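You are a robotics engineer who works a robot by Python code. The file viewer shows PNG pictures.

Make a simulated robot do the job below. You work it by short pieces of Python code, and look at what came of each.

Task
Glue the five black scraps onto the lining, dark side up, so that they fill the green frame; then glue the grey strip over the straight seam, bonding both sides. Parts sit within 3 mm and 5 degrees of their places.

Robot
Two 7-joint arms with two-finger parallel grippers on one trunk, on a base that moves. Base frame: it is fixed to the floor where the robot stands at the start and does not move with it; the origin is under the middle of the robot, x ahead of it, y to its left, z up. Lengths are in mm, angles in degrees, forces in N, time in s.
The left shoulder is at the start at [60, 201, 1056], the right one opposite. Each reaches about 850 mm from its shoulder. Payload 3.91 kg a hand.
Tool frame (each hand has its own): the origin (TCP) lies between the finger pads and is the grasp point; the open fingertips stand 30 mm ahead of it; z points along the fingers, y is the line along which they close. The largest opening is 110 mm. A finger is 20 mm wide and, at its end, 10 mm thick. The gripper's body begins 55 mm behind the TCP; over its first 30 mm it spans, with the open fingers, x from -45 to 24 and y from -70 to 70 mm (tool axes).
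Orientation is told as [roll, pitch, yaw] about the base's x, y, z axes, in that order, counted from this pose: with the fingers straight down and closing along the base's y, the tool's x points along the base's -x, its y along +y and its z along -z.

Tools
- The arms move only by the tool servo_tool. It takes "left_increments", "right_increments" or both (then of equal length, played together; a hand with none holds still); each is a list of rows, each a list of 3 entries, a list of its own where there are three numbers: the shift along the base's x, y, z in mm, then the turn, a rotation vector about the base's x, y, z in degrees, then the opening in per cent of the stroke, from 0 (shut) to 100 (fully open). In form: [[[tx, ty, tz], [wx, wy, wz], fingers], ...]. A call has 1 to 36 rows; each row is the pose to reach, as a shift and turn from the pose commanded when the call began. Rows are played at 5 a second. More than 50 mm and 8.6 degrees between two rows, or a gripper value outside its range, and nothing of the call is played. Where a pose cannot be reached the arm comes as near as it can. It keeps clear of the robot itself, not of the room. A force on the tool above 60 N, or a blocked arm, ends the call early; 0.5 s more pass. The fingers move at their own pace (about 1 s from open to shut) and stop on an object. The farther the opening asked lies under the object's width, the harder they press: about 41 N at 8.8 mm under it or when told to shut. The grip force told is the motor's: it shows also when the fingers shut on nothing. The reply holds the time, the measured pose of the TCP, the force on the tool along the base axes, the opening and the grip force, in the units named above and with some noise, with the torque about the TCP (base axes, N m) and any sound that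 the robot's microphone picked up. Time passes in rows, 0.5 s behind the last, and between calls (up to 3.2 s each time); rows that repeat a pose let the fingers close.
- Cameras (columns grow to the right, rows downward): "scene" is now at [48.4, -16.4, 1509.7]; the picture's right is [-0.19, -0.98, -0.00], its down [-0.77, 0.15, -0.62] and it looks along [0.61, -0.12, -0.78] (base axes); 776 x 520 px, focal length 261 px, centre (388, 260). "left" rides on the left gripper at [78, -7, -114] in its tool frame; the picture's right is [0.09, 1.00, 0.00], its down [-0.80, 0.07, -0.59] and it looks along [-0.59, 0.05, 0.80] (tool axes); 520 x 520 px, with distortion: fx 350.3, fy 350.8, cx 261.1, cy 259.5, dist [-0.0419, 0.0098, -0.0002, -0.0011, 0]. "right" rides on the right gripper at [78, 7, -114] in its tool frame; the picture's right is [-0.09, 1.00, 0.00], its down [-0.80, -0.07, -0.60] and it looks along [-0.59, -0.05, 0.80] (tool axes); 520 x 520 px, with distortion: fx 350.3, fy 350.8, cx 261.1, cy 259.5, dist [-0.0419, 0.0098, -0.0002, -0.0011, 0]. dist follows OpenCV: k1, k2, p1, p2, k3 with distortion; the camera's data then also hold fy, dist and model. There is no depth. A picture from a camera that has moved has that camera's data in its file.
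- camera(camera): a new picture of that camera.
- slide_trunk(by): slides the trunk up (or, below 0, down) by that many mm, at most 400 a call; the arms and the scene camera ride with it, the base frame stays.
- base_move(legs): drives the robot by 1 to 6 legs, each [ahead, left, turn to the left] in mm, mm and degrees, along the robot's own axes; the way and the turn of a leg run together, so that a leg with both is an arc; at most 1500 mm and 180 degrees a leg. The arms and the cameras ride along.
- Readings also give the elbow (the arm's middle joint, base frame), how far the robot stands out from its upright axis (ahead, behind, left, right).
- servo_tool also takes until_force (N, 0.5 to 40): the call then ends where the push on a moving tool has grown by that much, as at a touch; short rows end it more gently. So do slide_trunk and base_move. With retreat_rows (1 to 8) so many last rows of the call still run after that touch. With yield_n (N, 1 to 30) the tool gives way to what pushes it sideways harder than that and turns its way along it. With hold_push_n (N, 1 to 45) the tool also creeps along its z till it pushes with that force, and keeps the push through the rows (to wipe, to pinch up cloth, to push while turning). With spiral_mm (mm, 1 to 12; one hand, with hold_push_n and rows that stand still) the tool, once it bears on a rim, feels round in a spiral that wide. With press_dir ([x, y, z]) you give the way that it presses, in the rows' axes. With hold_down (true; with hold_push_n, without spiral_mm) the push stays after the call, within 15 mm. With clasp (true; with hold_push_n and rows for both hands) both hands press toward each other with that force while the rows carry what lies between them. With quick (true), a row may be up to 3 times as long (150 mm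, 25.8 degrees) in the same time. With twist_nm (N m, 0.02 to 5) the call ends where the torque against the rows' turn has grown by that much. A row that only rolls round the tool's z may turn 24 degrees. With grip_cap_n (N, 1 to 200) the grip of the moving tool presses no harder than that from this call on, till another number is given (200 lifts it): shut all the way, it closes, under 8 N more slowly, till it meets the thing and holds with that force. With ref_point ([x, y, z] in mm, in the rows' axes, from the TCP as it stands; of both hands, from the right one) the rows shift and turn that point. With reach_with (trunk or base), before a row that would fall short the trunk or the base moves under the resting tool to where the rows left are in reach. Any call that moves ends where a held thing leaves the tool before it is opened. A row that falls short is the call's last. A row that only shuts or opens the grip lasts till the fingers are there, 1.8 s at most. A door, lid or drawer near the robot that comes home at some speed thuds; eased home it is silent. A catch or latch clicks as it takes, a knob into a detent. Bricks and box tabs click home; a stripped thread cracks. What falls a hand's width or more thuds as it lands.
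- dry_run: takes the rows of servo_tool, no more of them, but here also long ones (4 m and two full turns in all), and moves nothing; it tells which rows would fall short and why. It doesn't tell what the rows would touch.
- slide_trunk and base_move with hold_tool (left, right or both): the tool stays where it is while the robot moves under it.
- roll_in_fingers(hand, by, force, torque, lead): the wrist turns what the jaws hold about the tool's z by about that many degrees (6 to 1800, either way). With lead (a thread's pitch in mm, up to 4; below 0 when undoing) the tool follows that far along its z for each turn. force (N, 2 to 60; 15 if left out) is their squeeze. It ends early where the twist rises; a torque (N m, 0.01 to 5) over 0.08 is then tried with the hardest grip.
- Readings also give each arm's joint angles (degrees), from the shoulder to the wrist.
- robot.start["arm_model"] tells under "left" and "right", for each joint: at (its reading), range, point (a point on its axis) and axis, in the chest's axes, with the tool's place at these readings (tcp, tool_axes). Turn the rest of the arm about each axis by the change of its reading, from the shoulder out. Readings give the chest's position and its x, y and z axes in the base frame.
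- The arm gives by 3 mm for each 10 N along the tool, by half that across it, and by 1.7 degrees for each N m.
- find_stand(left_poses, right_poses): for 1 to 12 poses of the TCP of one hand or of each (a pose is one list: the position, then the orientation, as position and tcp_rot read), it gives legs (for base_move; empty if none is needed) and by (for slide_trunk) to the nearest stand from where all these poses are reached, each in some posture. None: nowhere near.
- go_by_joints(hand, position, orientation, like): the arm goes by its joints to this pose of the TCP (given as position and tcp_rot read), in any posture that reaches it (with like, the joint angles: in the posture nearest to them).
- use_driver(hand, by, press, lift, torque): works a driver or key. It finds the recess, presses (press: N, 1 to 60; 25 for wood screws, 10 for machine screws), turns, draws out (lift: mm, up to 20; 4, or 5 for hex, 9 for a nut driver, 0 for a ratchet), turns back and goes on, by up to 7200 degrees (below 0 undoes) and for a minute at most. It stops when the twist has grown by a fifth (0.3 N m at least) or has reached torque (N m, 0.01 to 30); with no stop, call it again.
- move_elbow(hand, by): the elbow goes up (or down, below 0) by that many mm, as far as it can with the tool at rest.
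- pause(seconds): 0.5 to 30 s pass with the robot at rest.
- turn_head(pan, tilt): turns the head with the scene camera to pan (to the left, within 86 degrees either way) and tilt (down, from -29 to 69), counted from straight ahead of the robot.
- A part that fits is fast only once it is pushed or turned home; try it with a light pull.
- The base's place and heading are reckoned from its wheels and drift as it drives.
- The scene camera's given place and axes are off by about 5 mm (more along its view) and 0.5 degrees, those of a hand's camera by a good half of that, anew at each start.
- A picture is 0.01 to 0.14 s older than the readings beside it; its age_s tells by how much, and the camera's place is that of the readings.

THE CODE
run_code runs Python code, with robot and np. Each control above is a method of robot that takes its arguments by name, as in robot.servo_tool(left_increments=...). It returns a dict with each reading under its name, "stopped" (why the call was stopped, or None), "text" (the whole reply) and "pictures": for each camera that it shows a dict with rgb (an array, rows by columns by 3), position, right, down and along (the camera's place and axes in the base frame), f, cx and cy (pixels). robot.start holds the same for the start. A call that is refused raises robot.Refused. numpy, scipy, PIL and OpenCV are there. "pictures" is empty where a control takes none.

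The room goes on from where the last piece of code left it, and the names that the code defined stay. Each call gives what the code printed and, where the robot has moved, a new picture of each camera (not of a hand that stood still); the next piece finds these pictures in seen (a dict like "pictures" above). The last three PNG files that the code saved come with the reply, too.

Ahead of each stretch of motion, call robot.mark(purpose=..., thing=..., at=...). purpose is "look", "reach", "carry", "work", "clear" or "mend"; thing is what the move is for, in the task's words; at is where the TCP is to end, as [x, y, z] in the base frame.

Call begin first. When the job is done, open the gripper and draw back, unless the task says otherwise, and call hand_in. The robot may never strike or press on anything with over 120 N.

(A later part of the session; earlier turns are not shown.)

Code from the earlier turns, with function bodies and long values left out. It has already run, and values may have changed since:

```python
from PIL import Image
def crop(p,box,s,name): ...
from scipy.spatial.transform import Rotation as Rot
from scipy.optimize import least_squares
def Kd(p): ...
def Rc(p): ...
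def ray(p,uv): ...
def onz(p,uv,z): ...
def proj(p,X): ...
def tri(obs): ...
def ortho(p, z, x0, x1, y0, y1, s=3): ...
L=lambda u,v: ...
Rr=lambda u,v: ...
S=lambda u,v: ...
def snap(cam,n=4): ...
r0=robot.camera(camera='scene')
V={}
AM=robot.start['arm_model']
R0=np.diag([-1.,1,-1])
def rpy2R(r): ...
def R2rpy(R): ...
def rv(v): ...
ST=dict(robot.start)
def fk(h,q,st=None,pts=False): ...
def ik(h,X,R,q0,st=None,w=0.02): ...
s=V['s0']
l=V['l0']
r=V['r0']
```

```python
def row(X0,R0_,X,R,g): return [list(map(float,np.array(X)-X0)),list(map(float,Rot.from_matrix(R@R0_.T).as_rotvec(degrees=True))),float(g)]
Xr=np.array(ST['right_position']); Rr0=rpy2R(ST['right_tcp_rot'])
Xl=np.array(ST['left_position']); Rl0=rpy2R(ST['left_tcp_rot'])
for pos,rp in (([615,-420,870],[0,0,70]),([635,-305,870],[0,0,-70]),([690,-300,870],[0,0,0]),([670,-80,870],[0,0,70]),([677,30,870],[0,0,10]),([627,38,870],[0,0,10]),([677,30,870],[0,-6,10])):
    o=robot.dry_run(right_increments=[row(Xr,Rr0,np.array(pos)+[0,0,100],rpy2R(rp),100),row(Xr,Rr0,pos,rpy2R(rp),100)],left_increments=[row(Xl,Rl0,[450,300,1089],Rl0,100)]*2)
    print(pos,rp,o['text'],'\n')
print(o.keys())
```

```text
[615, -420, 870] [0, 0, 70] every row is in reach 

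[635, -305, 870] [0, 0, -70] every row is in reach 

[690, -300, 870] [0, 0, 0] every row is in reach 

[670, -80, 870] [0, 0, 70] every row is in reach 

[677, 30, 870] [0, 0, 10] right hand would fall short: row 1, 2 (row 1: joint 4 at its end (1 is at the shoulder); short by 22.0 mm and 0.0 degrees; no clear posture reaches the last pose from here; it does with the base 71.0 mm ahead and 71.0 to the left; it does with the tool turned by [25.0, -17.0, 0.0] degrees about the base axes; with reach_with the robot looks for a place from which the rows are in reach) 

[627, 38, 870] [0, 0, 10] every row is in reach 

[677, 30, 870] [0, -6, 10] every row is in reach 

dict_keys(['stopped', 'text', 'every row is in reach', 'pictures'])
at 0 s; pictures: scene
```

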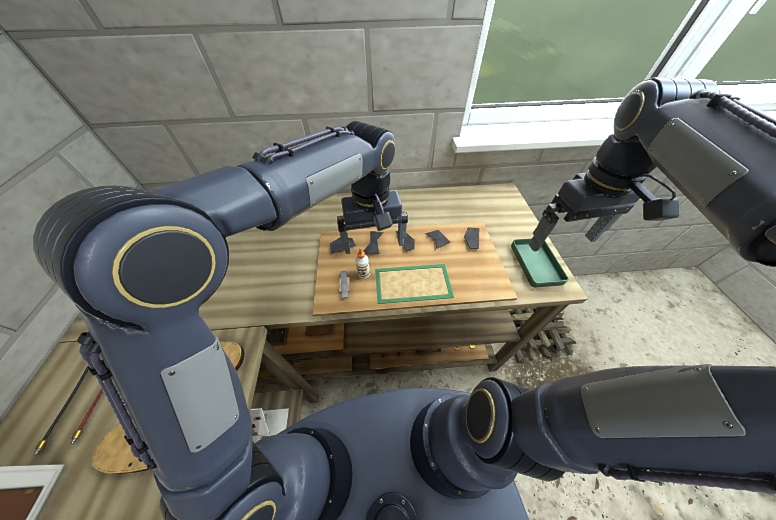

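```python
def side(az,p,roll=0):
    # fingers along azimuth az, pitched p down; roll 0 = camera side up
    a,p=np.radians([az,p]); z=np.array([np.cos(a)*np.cos(p),np.sin(a)*np.cos(p),-np.sin(p)])
    x=np.array([np.cos(a)*np.sin(p),np.sin(a)*np.sin(p),np.cos(p)]); y=np.cross(z,x)
    return np.c_[x,y,z]@rv([0,0,roll])
S2=dict(ST); S2['chest position']=np.array(ST['chest position'])+[55,-8,0]
ql=np.array(ST['left_joint angles'])
for az in (0,-20,-40,-60,-80,-100):
    for seed in ([-30,50,0,100,90,60,90],[-30,50,0,100,-90,60,-90],[-30,50,0,100,-90,-60,90],[-30,50,0,100,90,-60,-90],[-30,50,0,100,0,-40,150],[-30,50,0,100,0,-40,-150]):
        q,e=ik('left',np.array([538,-26,882.]),side(az,12),np.array(seed,float),S2)
        if e<1: print(az,q.round(0),fk('left',q,S2,True)[2][3].round(0))
print()
for az in (-20,-40,-60,-80):
  for tip in ([430,-70],[520,-80],[410,-270],[510,-280]):
    R=side(az,27,180); X=np.array(tip+[838.])-R@[75,0,-16]
    q,e=ik('left',X,R,np.array([-30,50,0,100,0,-20,0.]),S2); print(az,tip,q.round(0),round(e,1),fk('left',q,S2,True)[2][3].round(0))
crop(l,(245,160,325,270),9,'a.png'); crop(s,(560,150,700,250),9,'b.png')
print(proj(s,[r['position'],l['position']]))
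```

```text
0 [ -29.   71.    7.  117. -144.   90.  -21.] [ 396.   86. 1210.]
0 [  15.   97.   50.  117.   -4. -106.  106.] [439. 262. 988.]
0 [ -66.   79.  -30.  117.   50.  -62. -171.] [ 248.  -71. 1220.]
0 [-33.  71.   2. 117.  38. -87. 163.] [ 382.   65. 1220.]
0 [ -66.   79.  -30.  117.   50.  -62. -171.] [ 251.  -69. 1221.]
-20 [ 39. 107.  59. 123. 163.  75. -99.] [365. 353. 894.]
-20 [ -57.   78.  -34.  124. -163.   74.   19.] [ 294.  -43. 1220.]
-20 [  9.  76.  31. 124.  -4. -84. 128.] [ 438.  271. 1118.]
-20 [ -65.   84.  -41.  124.   18.  -71. -150.] [ 257.  -80. 1196.]
-20 [-22.  67.   0. 124.   7. -83. 161.] [ 404.  128. 1220.]
-20 [ -49.   73.  -26.  124.   15.  -77. -171.] [ 329.   -0. 1233.]
-40 [-39.  71. -32. 123. 162.  82.  11.] [ 363.   43. 1230.]
-40 [  8.  65.  17. 123. -27. -63. 146.] [ 418.  281. 1178.]
-40 [ -63.   94.  -57.  123.   -3.  -89. -133.] [ 269.  -97. 1135.]
-40 [ -9.  63.  -1. 123. -25. -71. 162.] [ 411.  202. 1219.]
-40 [ -37.   70.  -30.  123.  -19.  -82. -171.] [ 368.   54. 1232.]
-60 [-21.  64. -25. 115. 128.  76.   7.] [ 398.  140. 1234.]
-60 [  52.   93.   63.  115. -160.   11. -131.] [323. 437. 949.]
-60 [  7.  60.   7. 115. -61. -53. 171.] [ 406.  284. 1203.]
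-60 [ 40.  76.  47. 115. 127.  20. -45.] [ 366.  420. 1059.]
-60 [  6.  60.   7. 115. -60. -53. 171.] [ 406.  281. 1205.]
-60 [ -24.   65.  -28.  115.  -51.  -78. -171.] [ 395.  126. 1233.]
-80 [ -6.  62. -13. 102.  94.  67.  17.] [ 410.  217. 1219.]
-80 [  28.   67.   32.  102. -119.  -34. -154.] [ 389.  377. 1130.]
-80 [ 49.  90.  65. 102. -29.  22.  98.] [338. 432. 969.]
-80 [ 50.  93.  68. 102. 141. -24. -75.] [331. 430. 951.]
-80 [ -15.   64.  -24.  102.  -80.  -76. -162.] [ 409.  168. 1222.]
-100 [-3. 66. -9. 86. 68. 75. 32.] [ 423.  227. 1192.]
-100 [  14.   67.   16.   86. -132.  -60. -139.] [ 416.  308. 1157.]
-100 [ 41.  90.  65.  86. 160. -51. -93.] [369. 402. 979.]
-100 [ -18.   71.  -32.   86.  -94.  -91. -152.] [ 419.  137. 1194.]

-20 [430, -70] [-53.  60.  -9. 126.  33. -58. -11.] 0.0 [ 292.   34. 1297.]
-20 [520, -80] [-46.  61. -14. 112.  26. -45. -13.] 0.0 [ 320.   48. 1282.]
-20 [410, -270] [-60.  74.   7.  91.  63. -56. -42.] 0.0 [ 277.  -39. 1242.]
-20 [510, -280] [-52.  78.   4.  77.  61. -45. -51.] 0.0 [ 318.  -26. 1214.]
-40 [430, -70] [-40.  56.  -6. 128.   3. -56. -13.] 0.0 [ 331.   88. 1294.]
-40 [520, -80] [-32.  58.  -7. 113.  -6. -42. -11.] 0.0 [ 356.  111. 1278.]
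-40 [410, -270] [-66.  71.  -8.  98.  36. -38. -21.] 0.0 [ 244.  -43. 1262.]
-40 [510, -280] [-60.  76. -15.  82.  25. -25. -14.] 0.0 [ 279.  -44. 1233.]
-60 [430, -70] [-25.  54.   0. 126. -27. -46. -14.] 0.0 [ 363.  155. 1283.]
-60 [520, -80] [-16.  57.   5. 109. -40. -32.  -6.] 0.0 [ 387.  184. 1257.]
-60 [410, -270] [-54.  68.  -1. 100.   1. -34. -13.] 0.0 [ 301.   -2. 1260.]
-60 [510, -280] [-42.  73.   3.  82. -13. -22. -10.] 0.0 [ 356.   25. 1223.]
-80 [430, -70] [-16.  53.   4. 120. -65. -37.   2.] 0.0 [ 376.  194. 1272.]
-80 [520, -80] [-25.  58. -12. 101. -80. -46.  28.] 0.0 [ 375.  138. 1265.]
-80 [410, -270] [-35.  70.  15.  97. -34. -24. -10.] 0.0 [ 374.   62. 1230.]
-80 [510, -280] [-40.  74.  -3.  77. -73. -28.  39.] 0.1 [ 362.   28. 1217.]
[[643.92 216.93]
 [379.88 224.98]]
at 0 s; pictures: a.png, b.png
```

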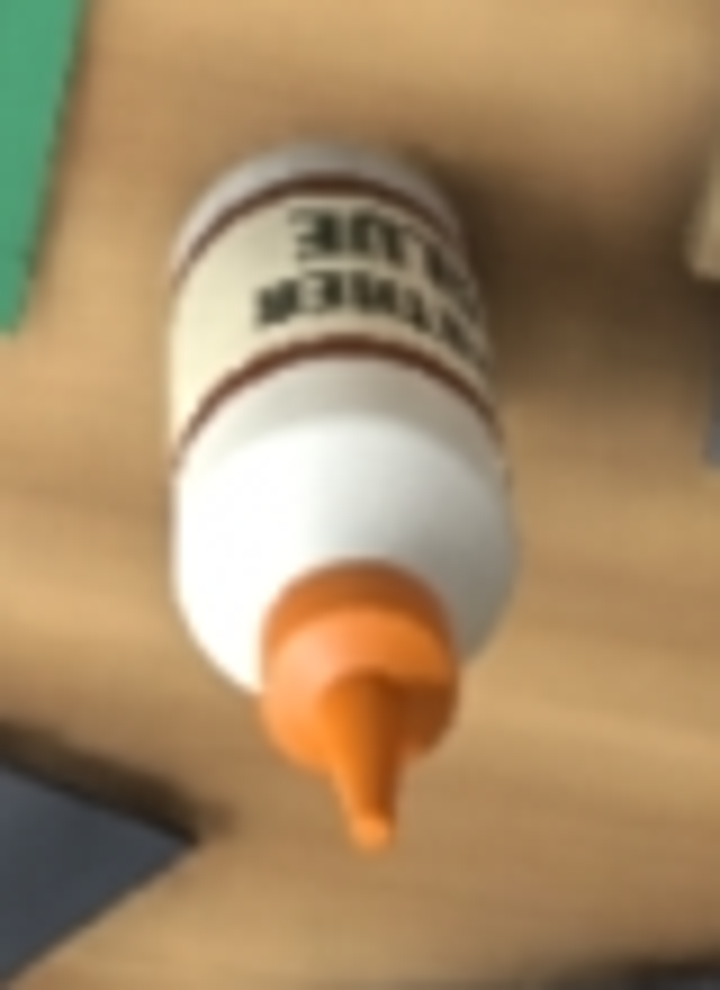

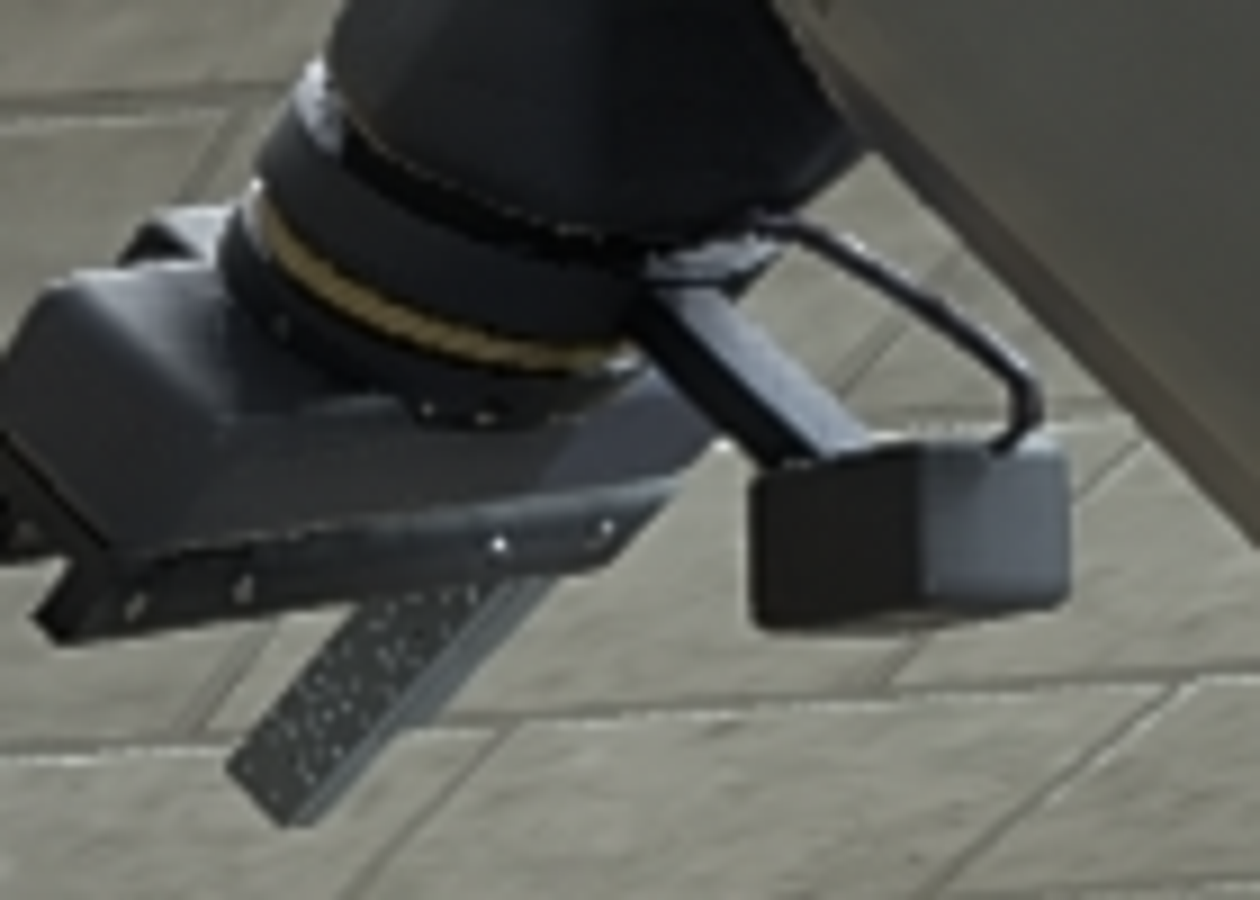

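```python
robot.mark(purpose="reach",thing="bench, to reach glue bottle and scraps",at=[497,-65,1089])
o=robot.base_move(legs=[[55,-8,0]]); print(o['text']); ST=dict(o)
V['s1']=snap('scene',3); V['l1']=snap('left',4); V['r1']=snap('right',4)
Image.fromarray(ortho(V['l1'],829,370,760,-500,120,2.5)).save('a.png')
Image.fromarray(ortho(V['r1'],829,370,760,-500,120,2.5)).save('b.png')
```

```text
clock: 1.5
left_position: [497.0, -65.4, 1090.0]
left_tcp_rot: [0.1, 0.1, 0.1]
left_contact_force: [-0.4, 0.1, -0.1]
left_wrist_torque: [-0.02, 0.01, -0.01]
left_grip_width: 110.0
left_finger_force: 0.0
left_joint angles: [-43.9, 39.4, -6.0, 74.3, -11.9, 79.6, 42.4]
left_elbow: [266.4, 143.7, 1353.6]
right_position: [370.4, -411.9, 1163.5]
right_tcp_rot: [0.1, 0.1, 0.0]
right_contact_force: [-0.3, 0.0, -0.2]
right_wrist_torque: [0.0, -0.06, 0.01]
right_grip_width: 110.2
right_finger_force: 0.1
right_joint angles: [22.2, -7.3, 3.9, 92.1, -18.5, 88.8, -18.9]
right_elbow: [75.8, -307.7, 1378.0]
trunk travel left (down, up): [-500.0, 90.0]
robot x, y, heading: [52.9, -8.1, 0.3]
stands out: [495.0, 287.0, 298.0, 473.0]
chest position: [54.6, -8.8, 1055.3]
chest axes: [[1.0, 0.0001, -0.0012], [-0.0001, 1.0, 0.001], [0.0012, -0.001, 1.0]]
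head pan, tilt: [-11.0, 51.4]
at 2 s; pictures: scene, right, left, a.png, b.png
```

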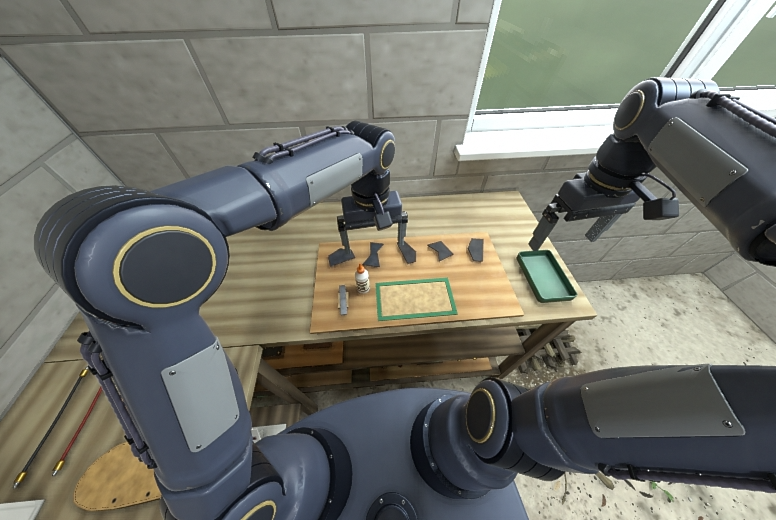

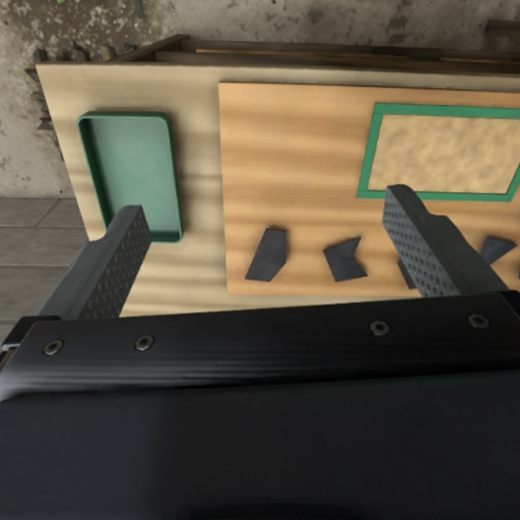

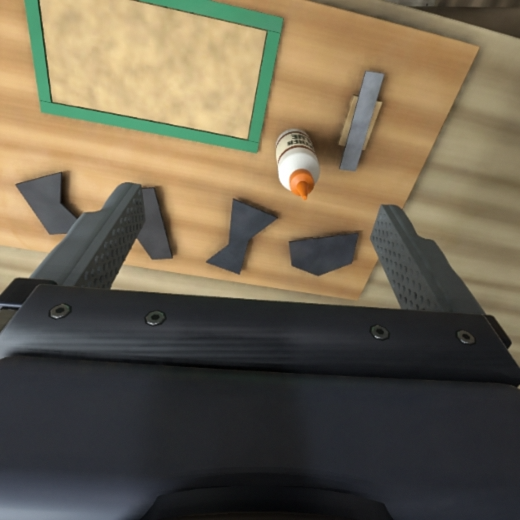

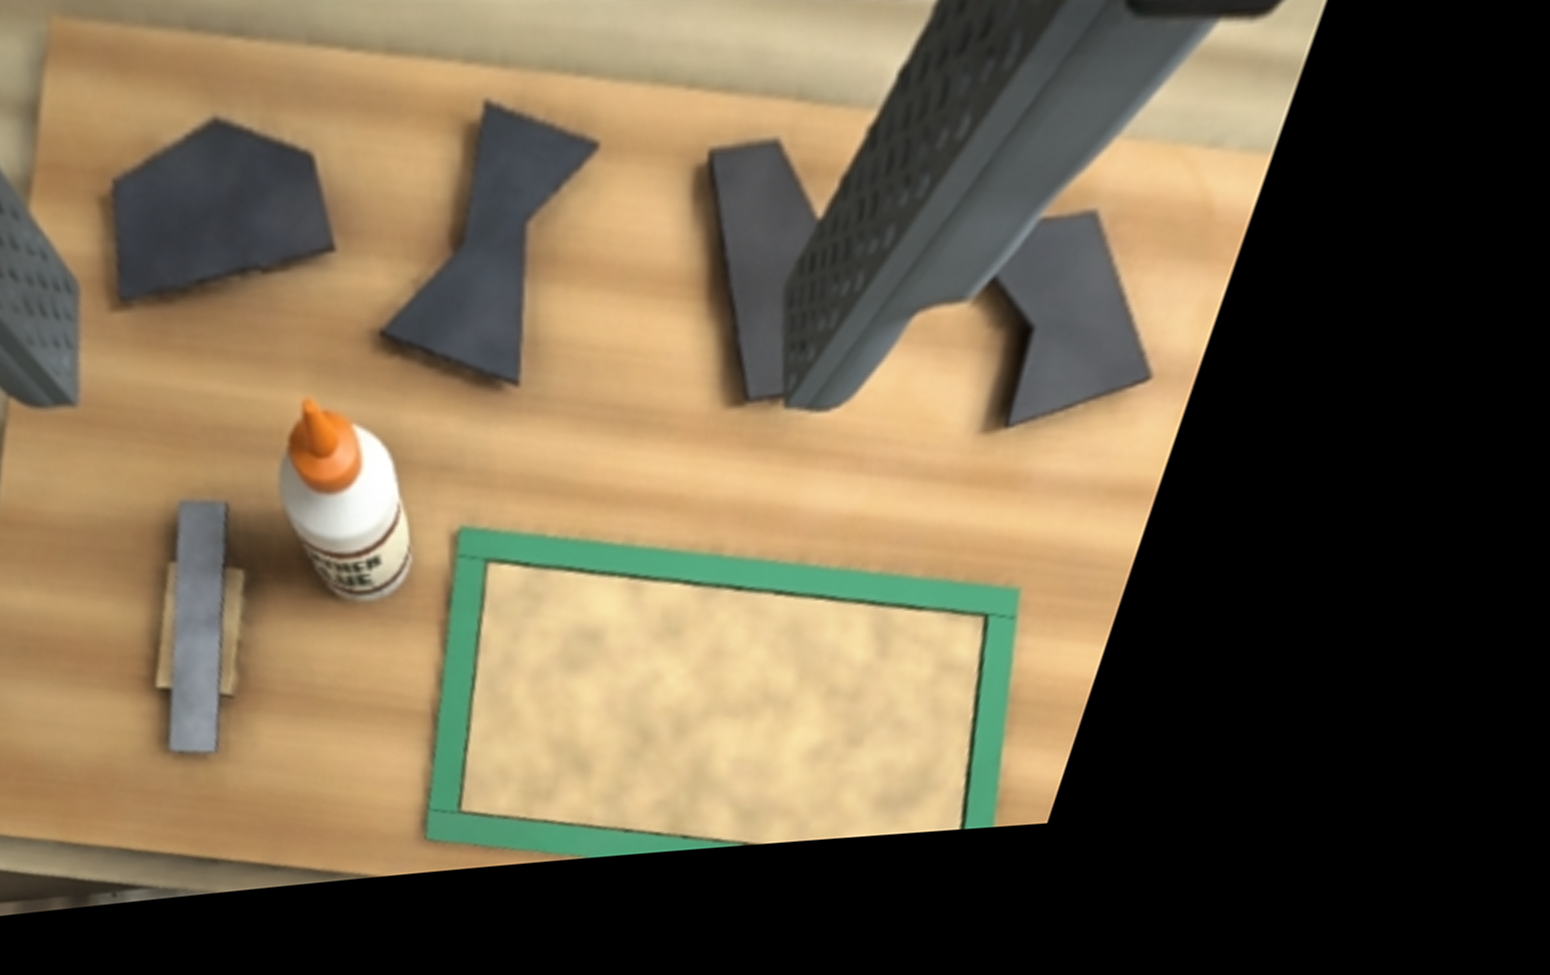

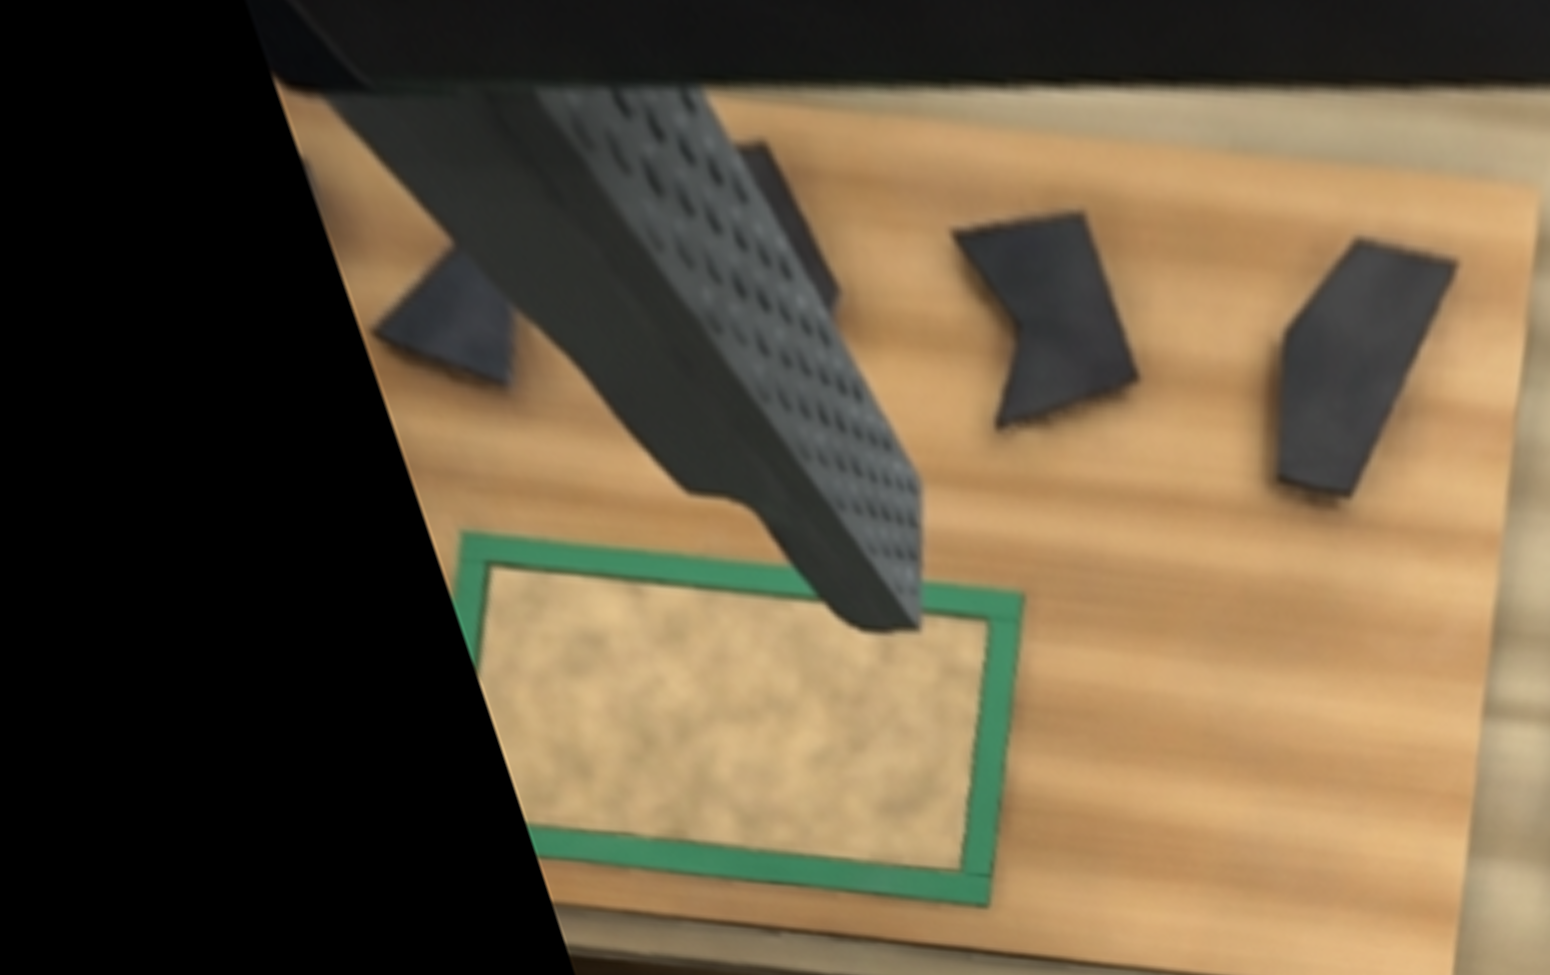

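```python
o=robot.camera(camera='right'); print(o.keys())
def nominal(h):
    sg=1 if h=='left' else -1
    return np.array([78,-7*sg,-114.])
for h,k in (('left','l1'),('right','r1')):
    pp=robot.start['pictures'][h]; X=np.array(robot.start[h+'_position']); R=rpy2R(robot.start[h+'_tcp_rot'])
    print(h,(pp['position']-X)@R, Rc(pp)@R)
ps=[robot.camera(camera='right')['pictures']['right'] for i in range(6)]
for p in ps: print(p['position'],p['along'].round(4).tolist())
crop(V['r1'],(80,170,200,290),10,'a.png'); crop(V['r1'],(350,160,470,280),10,'b.png')
```

```text
dict_keys(['stopped', 'text', 'taken', 'pictures'])
left [  78.81   -6.96 -114.4 ] [[ 0.09  1.   -0.  ]
 [-0.8   0.07 -0.6 ]
 [-0.59  0.05  0.8 ]]
right [  80.2     6.4  -111.85] [[-0.09  1.    0.  ]
 [-0.8  -0.07 -0.59]
 [-0.59 -0.05  0.8 ]]
[ 291.5 -404.  1276.7] [0.5892, -0.051, -0.8063]
[ 291.5 -404.  1276.7] [0.5892, -0.051, -0.8063]
[ 291.5 -404.  1276.7] [0.5892, -0.051, -0.8063]
[ 291.5 -404.  1276.7] [0.5892, -0.051, -0.8063]
[ 291.5 -404.  1276.7] [0.5892, -0.051, -0.8063]
[ 291.5 -404.  1276.7] [0.5892, -0.051, -0.8063]
at 2 s; pictures: a.png, b.png
```

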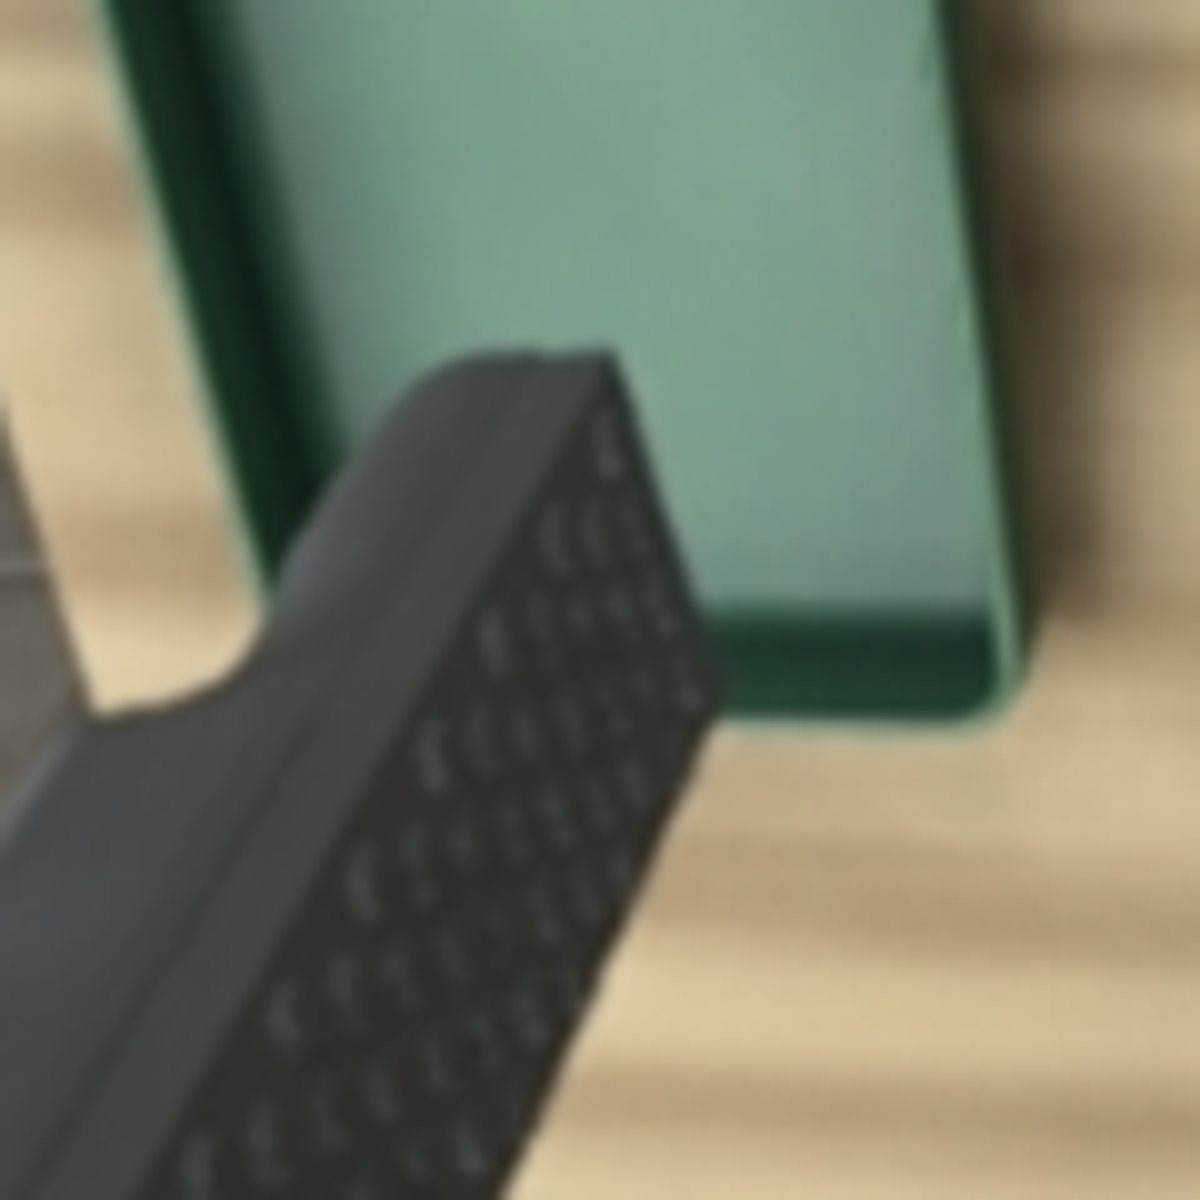

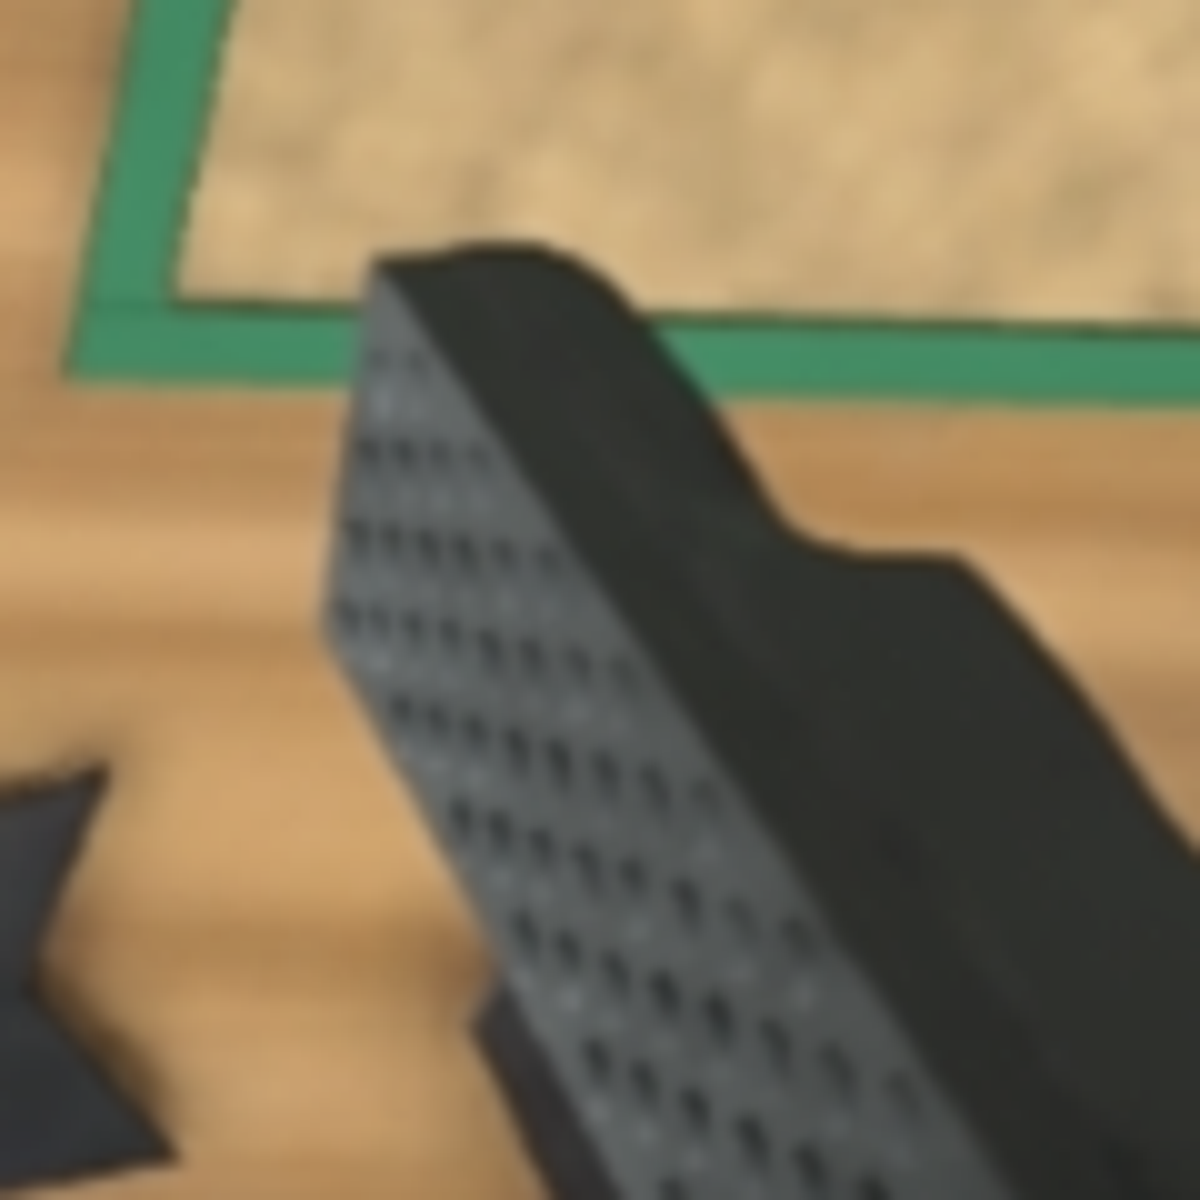

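```python
l0,l1=V['l0'],V['l1']
print('tip',tri([(l0,np.array([245+372/9-.5,160+838/9-.5])),(l1,np.array([305.5,196.5]))]))
crop(l1,(260,110,340,220),9,'a.png')
ql=np.array(ST['left_joint angles']); Xl=np.array(ST['left_position']); Rl0=rpy2R(ST['left_tcp_rot'])
for az,roll,pt in ((-96,-180,30),(-96,-165,30),(-110,-180,30),(-110,-170,30),(-120,-180,30)):
    q,e=ik('left',np.array([538,-26,882.]),side(-90,12),np.array([-6,62,-13,102,94,67,17.])); qs=[q]
    print(az,roll,'grasp',q.round(0))
    q[6]-=150
    for tip in ([430,-70],[520,-80],[510,-280],[410,-270],[470,120]):
        R=side(az,pt,roll); X=np.array(tip+[838.])-R@[75,0,-16]
        q2,e=ik('left',X,R,q); print('   ',tip,q2.round(0),round(e,1),fk('left',q2,None,True)[2][3].round(0))
```

```text
tip (array([531.2 , -27.54, 964.5 ]), [array([0.2, 0.1]), array([-0.2, -0.1])])
-96 -180 grasp [ -7.  64. -15.  94.  83.  73.  25.]
    [430, -70] [ -29.   55.  -13.  112.   90.   49. -156.] 0.0 [ 353.  134. 1286.]
    [520, -80] [ -27.   61.  -16.   93.   78.   54. -140.] 0.0 [ 377.  124. 1256.]
    [510, -280] [ -44.   77.  -12.   67.   83.   44. -120.] 0.0 [ 352.    6. 1203.]
    [410, -270] [ -48.   69.   -6.   89.  101.   36. -141.] 0.0 [ 323.   12. 1248.]
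    [470, 120] [  -8.   47.  -24.  109.   63.   66. -154.] 0.0 [ 359.  239. 1284.]
-96 -165 grasp [ -7.  64. -15.  94.  83.  73.  25.]
    [430, -70] [  -2.   55.   19.  116.   76.   25. -171.] 0.1 [ 391.  249. 1241.]
    [520, -80] [ -26.   59.  -14.   97.   80.   52. -158.] 0.0 [ 374.  132. 1261.]
    [510, -280] [ -44.   75.  -10.   72.   85.   41. -139.] 0.0 [ 350.   11. 1213.]
    [410, -270] [ -52.   69.   -9.   93.  107.   39. -160.] 0.0 [ 306.    1. 1255.]
    [470, 120] [  -4.   45.  -20.  113.   61.   63. -171.] 0.0 [ 352.  258. 1286.]
-110 -180 grasp [ -7.  64. -15.  94.  83.  73.  25.]
    [430, -70] [ -28.   56.  -13.  106.   72.   56. -149.] 0.0 [ 362.  133. 1276.]
    [520, -80] [ -27.   64.  -17.   85.   67.   65. -137.] 0.0 [ 384.  115. 1241.]
    [510, -280] [ -43.   81.  -15.   58.   73.   58. -116.] 0.0 [ 358.   -2. 1182.]
    [410, -270] [ -47.   72.   -7.   83.   81.   46. -132.] 0.0 [ 334.   11. 1235.]
    [470, 120] [  -9.   50.  -24.  103.   52.   73. -154.] 0.0 [ 368.  231. 1274.]
-110 -170 grasp [ -7.  64. -15.  94.  83.  73.  25.]
    [430, -70] [ -27.   55.  -11.  109.   72.   54. -161.] 0.0 [ 362.  142. 1279.]
    [520, -80] [ -26.   63.  -15.   88.   66.   63. -148.] 0.0 [ 383.  124. 1247.]
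    [510, -280] [ -43.   79.  -13.   62.   73.   56. -129.] 0.0 [ 357.    3. 1192.]
    [410, -270] [ -46.   71.   -6.   86.   83.   45. -144.] 0.0 [ 333.   16. 1240.]
    [470, 120] [  -7.   48.  -22.  105.   50.   72. -164.] 0.0 [ 364.  243. 1277.]
-120 -180 grasp [ -7.  64. -15.  94.  83.  73.  25.]
    [430, -70] [ -29.   58.  -14.  101.   63.   62. -146.] 0.0 [ 366.  125. 1269.]
    [520, -80] [ -27.   67.  -18.   79.   60.   73. -136.] 0.0 [ 389.  107. 1230.]
    [510, -280] [ -42.   85.  -17.   50.   68.   69. -115.] 0.0 [ 363.   -8. 1161.]
    [410, -270] [ -47.   74.   -9.   77.   73.   55. -129.] 0.0 [ 335.    3. 1225.]
    [470, 120] [ -10.   52.  -23.   98.   45.   79. -154.] 0.0 [ 375.  223. 1267.]
at 2 s; pictures: a.png
```

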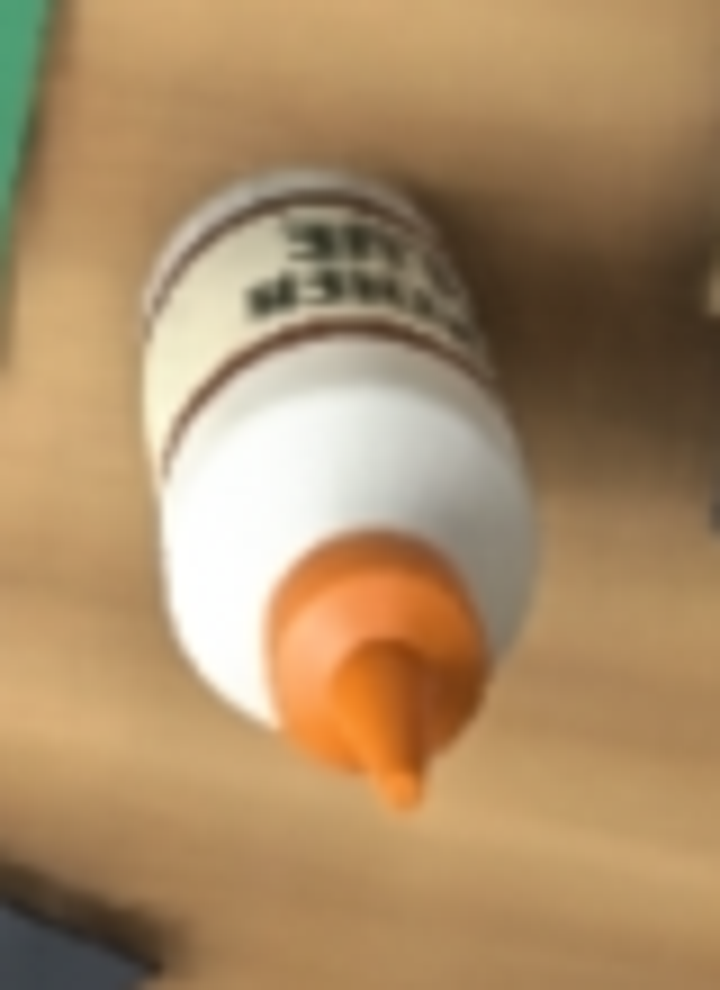

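```python
from scipy.spatial.transform import Slerp
from scipy.interpolate import CubicSpline
PAIRS={'left':[],'right':[]}
def addpair(o,h,p): PAIRS[h].append((np.array(o[h+'_position']),rpy2R(o[h+'_tcp_rot']),np.array(p['position']),Rc(p)))
for h in ('left','right'):
    addpair(robot.start,h,robot.start['pictures'][h]); addpair(ST,h,V[h[0]+'1'])
MR={h:Rot.from_matrix([c@R for X,R,p,c in PAIRS[h]]).mean().as_matrix() for h in PAIRS}
Sm=np.diag([1,-1,1.]); Sc=np.diag([-1,1,1.])
Mavg=Rot.from_matrix([MR['left'],Sc@MR['right']@Sm]).mean().as_matrix(); print(MR['left'].round(4).tolist(),(Sc@MR['right']@Sm).round(4).tolist())
MR={'left':Mavg,'right':Sc@Mavg@Sm}
def toolof(h,p):
    R=Rc(p).T@MR[h]; return p['position']-R@nominal(h),R
def pose(h): return toolof(h,robot.camera(camera=h)['pictures'][h])
GR={'left':100.,'right':100.}
def ease(n,a=0.3):
    t=(np.arange(n*20)+.5)/(n*20); v=np.minimum(1,np.minimum(t,1-t)/a); v=np.sin(v*np.pi/2)**2*0.85+0.15
    c=np.cumsum(v); return (c/c[-1])[19::20]
def path(wps,n=None,v=35.,w=6.5):
    # wps: [(X,R,g),...] incl. start; smooth curve through them
    X=np.array([a[0] for a in wps],float); R=Rot.from_matrix([a[1] for a in wps]); G=np.array([a[2] for a in wps],float)
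    d=np.maximum(np.linalg.norm(np.diff(X,axis=0),axis=1)/v,np.degrees((R[1:]*R[:-1].inv()).magnitude())/w)+1e-6
    s=np.r_[0,np.cumsum(d)]
    from scipy.interpolate import PchipInterpolator as PC
    if n is None: n=max(2,int(np.ceil(s[-1]*1.3)))
    u=np.clip(ease(n)*s[-1],0,s[-1]); cs=PC(s,X); sl=Slerp(s,R)
    return [(cs(t),sl(t).as_matrix(),float(np.interp(t,s,G))) for t in u]
def both(a,b):
    n=max(len(a),len(b)); return a+[a[-1]]*(n-len(a)),b+[b[-1]]*(n-len(b))
def incs(h,pl):
    X0,R0_=pose(h); return [row(X0,R0_,X,R,g) for X,R,g in pl]
def show(o,hs=('left','right')):
    print('t',o['clock'],'stopped',o['stopped'])
    for h in hs:
        X,R=pose(h); print(' ',h,X.round(1),R2rpy(R).round(1),'F',o[h+'_contact_force'],'T',o[h+'_wrist_torque'],'w',o[h+'_grip_width'],'gf',o[h+'_finger_force'],'q',np.round(o[h+'_joint angles']),'el',np.round(o[h+'_elbow']))
    for k in o:
        if k not in ST0K: print('  *',k,o[k])
ST0K=set(robot.start.keys())
def go(left=None,right=None,dry=False,**kw):
    global ST
    if left and right: left,right=both(left,right)
    a={}
    if left: a['left_increments']=incs('left',left)
    if right: a['right_increments']=incs('right',right)
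    if dry:
        o=robot.dry_run(**a); print('dry:',o['text']); return o
    o=robot.servo_tool(**a,**kw); ST=dict(o)
    hs=[h for h,p in (('left',left),('right',right)) if p]
    for h,p in (('left',left),('right',right)):
        if p: GR[h]=p[-1][2]
    for h in PAIRS: addpair(o,h,robot.camera(camera=h)['pictures'][h])
    show(o,hs); return o
def cur(h): return (*pose(h),GR[h])
def down(yaw): return rpy2R([0,0,yaw])
print(pose('left'),pose('right'))
RG=side(-90,12)
cl=cur('left'); Rm=Slerp([0,1],Rot.from_matrix([cl[1],RG]))(0.6).as_matrix()
pre=np.array([533,-27,884.])-RG[:,2]*90
pl=path([cl,([518,45,1020],Rm,90),(pre,RG,80)])
pr=path([cur('right'),([628,-302,950],down(-71),95)],n=len(pl))
print(len(pl),pre); go(pl,pr,dry=True)
q=np.array(ST['left_joint angles'])
for X,R,g in pl[::3]+pl[-1:]:
    q,e=ik('left',X,R,q); print(X.round(0),(X+R[:,2]*30).round(0),q.round(0))
```

```text
[[0.0868, 0.9962, -0.0003], [-0.7999, 0.0695, -0.596], [-0.5938, 0.052, 0.803]] [[0.0883, 0.9961, -0.0002], [-0.8016, 0.071, -0.5936], [-0.5913, 0.0526, 0.8048]]
(array([ 494.96,  -64.07, 1088.69]), array([[-1., -0., -0.],
       [-0.,  1.,  0.],
       [ 0.,  0., -1.]])) (array([ 369.04, -410.81, 1162.37]), array([[-1.,  0., -0.],
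       [ 0.,  1.,  0.],
       [ 0.,  0., -1.]]))
23 [533.    61.03 902.71]
dry: every row is in reach
[ 495.  -62. 1089.] [ 495.  -62. 1059.] [-43.  39.  -6.  74. -11.  79.  42.]
[ 498.  -43. 1086.] [ 496.  -46. 1057.] [-39.  38.  -6.  76.  -6.  79.  43.]
[ 504.   -7. 1074.] [ 498.  -15. 1046.] [-29.  35.  -6.  79.   5.  78.  43.]
[ 511.   25. 1051.] [ 503.   10. 1026.] [-19.  35.  -6.  83.  18.  77.  42.]
[ 518.   44. 1022.] [ 509.   23. 1002.] [-9. 37. -5. 87. 31. 75. 40.]
[524.  54. 982.] [518.  29. 968.] [ 1. 42. -4. 91. 45. 72. 38.]
[530.  60. 932.] [528.  32. 923.] [ 9. 50. -2. 94. 56. 70. 33.]
[533.  61. 906.] [532.  32. 900.] [13. 55. -1. 95. 62. 69. 31.]
[533.  61. 903.] [533.  32. 896.] [13. 56. -1. 95. 63. 69. 31.]
at 2 s; pictures: scene
```

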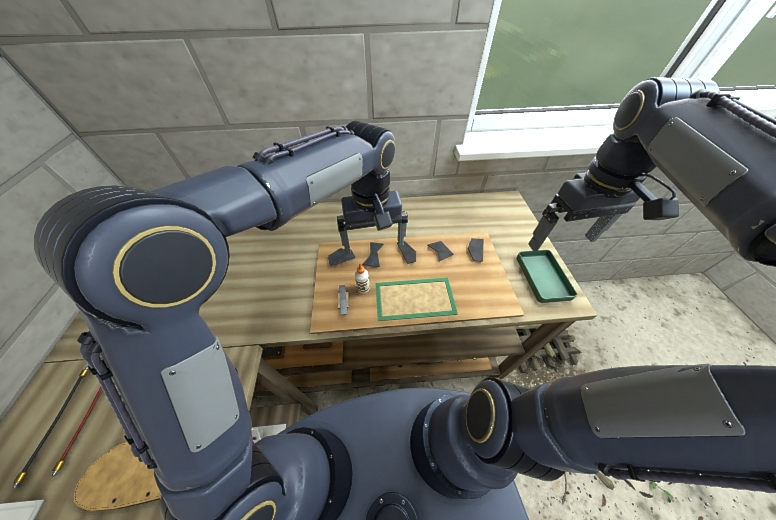

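```python
robot.mark(purpose="reach",thing="glue bottle (left hand) and notched scrap (right hand)",at=[533,61,903])
o=go(pl,pr)
V['l2']=snap('left'); V['r2']=snap('right'); V['s2']=snap('scene',2)
crop(V['l2'],(60,0,460,330),3,'a.png'); crop(V['r2'],(60,0,460,330),3,'b.png')
```

```text
t 7.5 stopped None
  left [532.4  62.1 904.2] [ 0.7 78.1 90.6] F [0.0, -0.5, 0.3] T [-0.03, 0.01, 0.03] w 88.1 gf 0.0 q [14. 55.  0. 96. 62. 69. 31.] el [ 383.  324. 1216.]
  right [ 628.  -299.8  950.5] [ -0.3  -0.3 -70.9] F [0.0, -0.1, -0.3] T [-0.04, -0.04, 0.01] w 106.7 gf 0.1 q [  5.  42.  -0.  70. -22.  67.  74.] el [ 341. -316. 1286.]
  * left joints allow a turn about the tool's z of [290.0, -140.0]
  * right joints allow a turn about the tool's z of [140.0, -260.0]
at 8 s; pictures: scene, right, left, a.png, b.png
```

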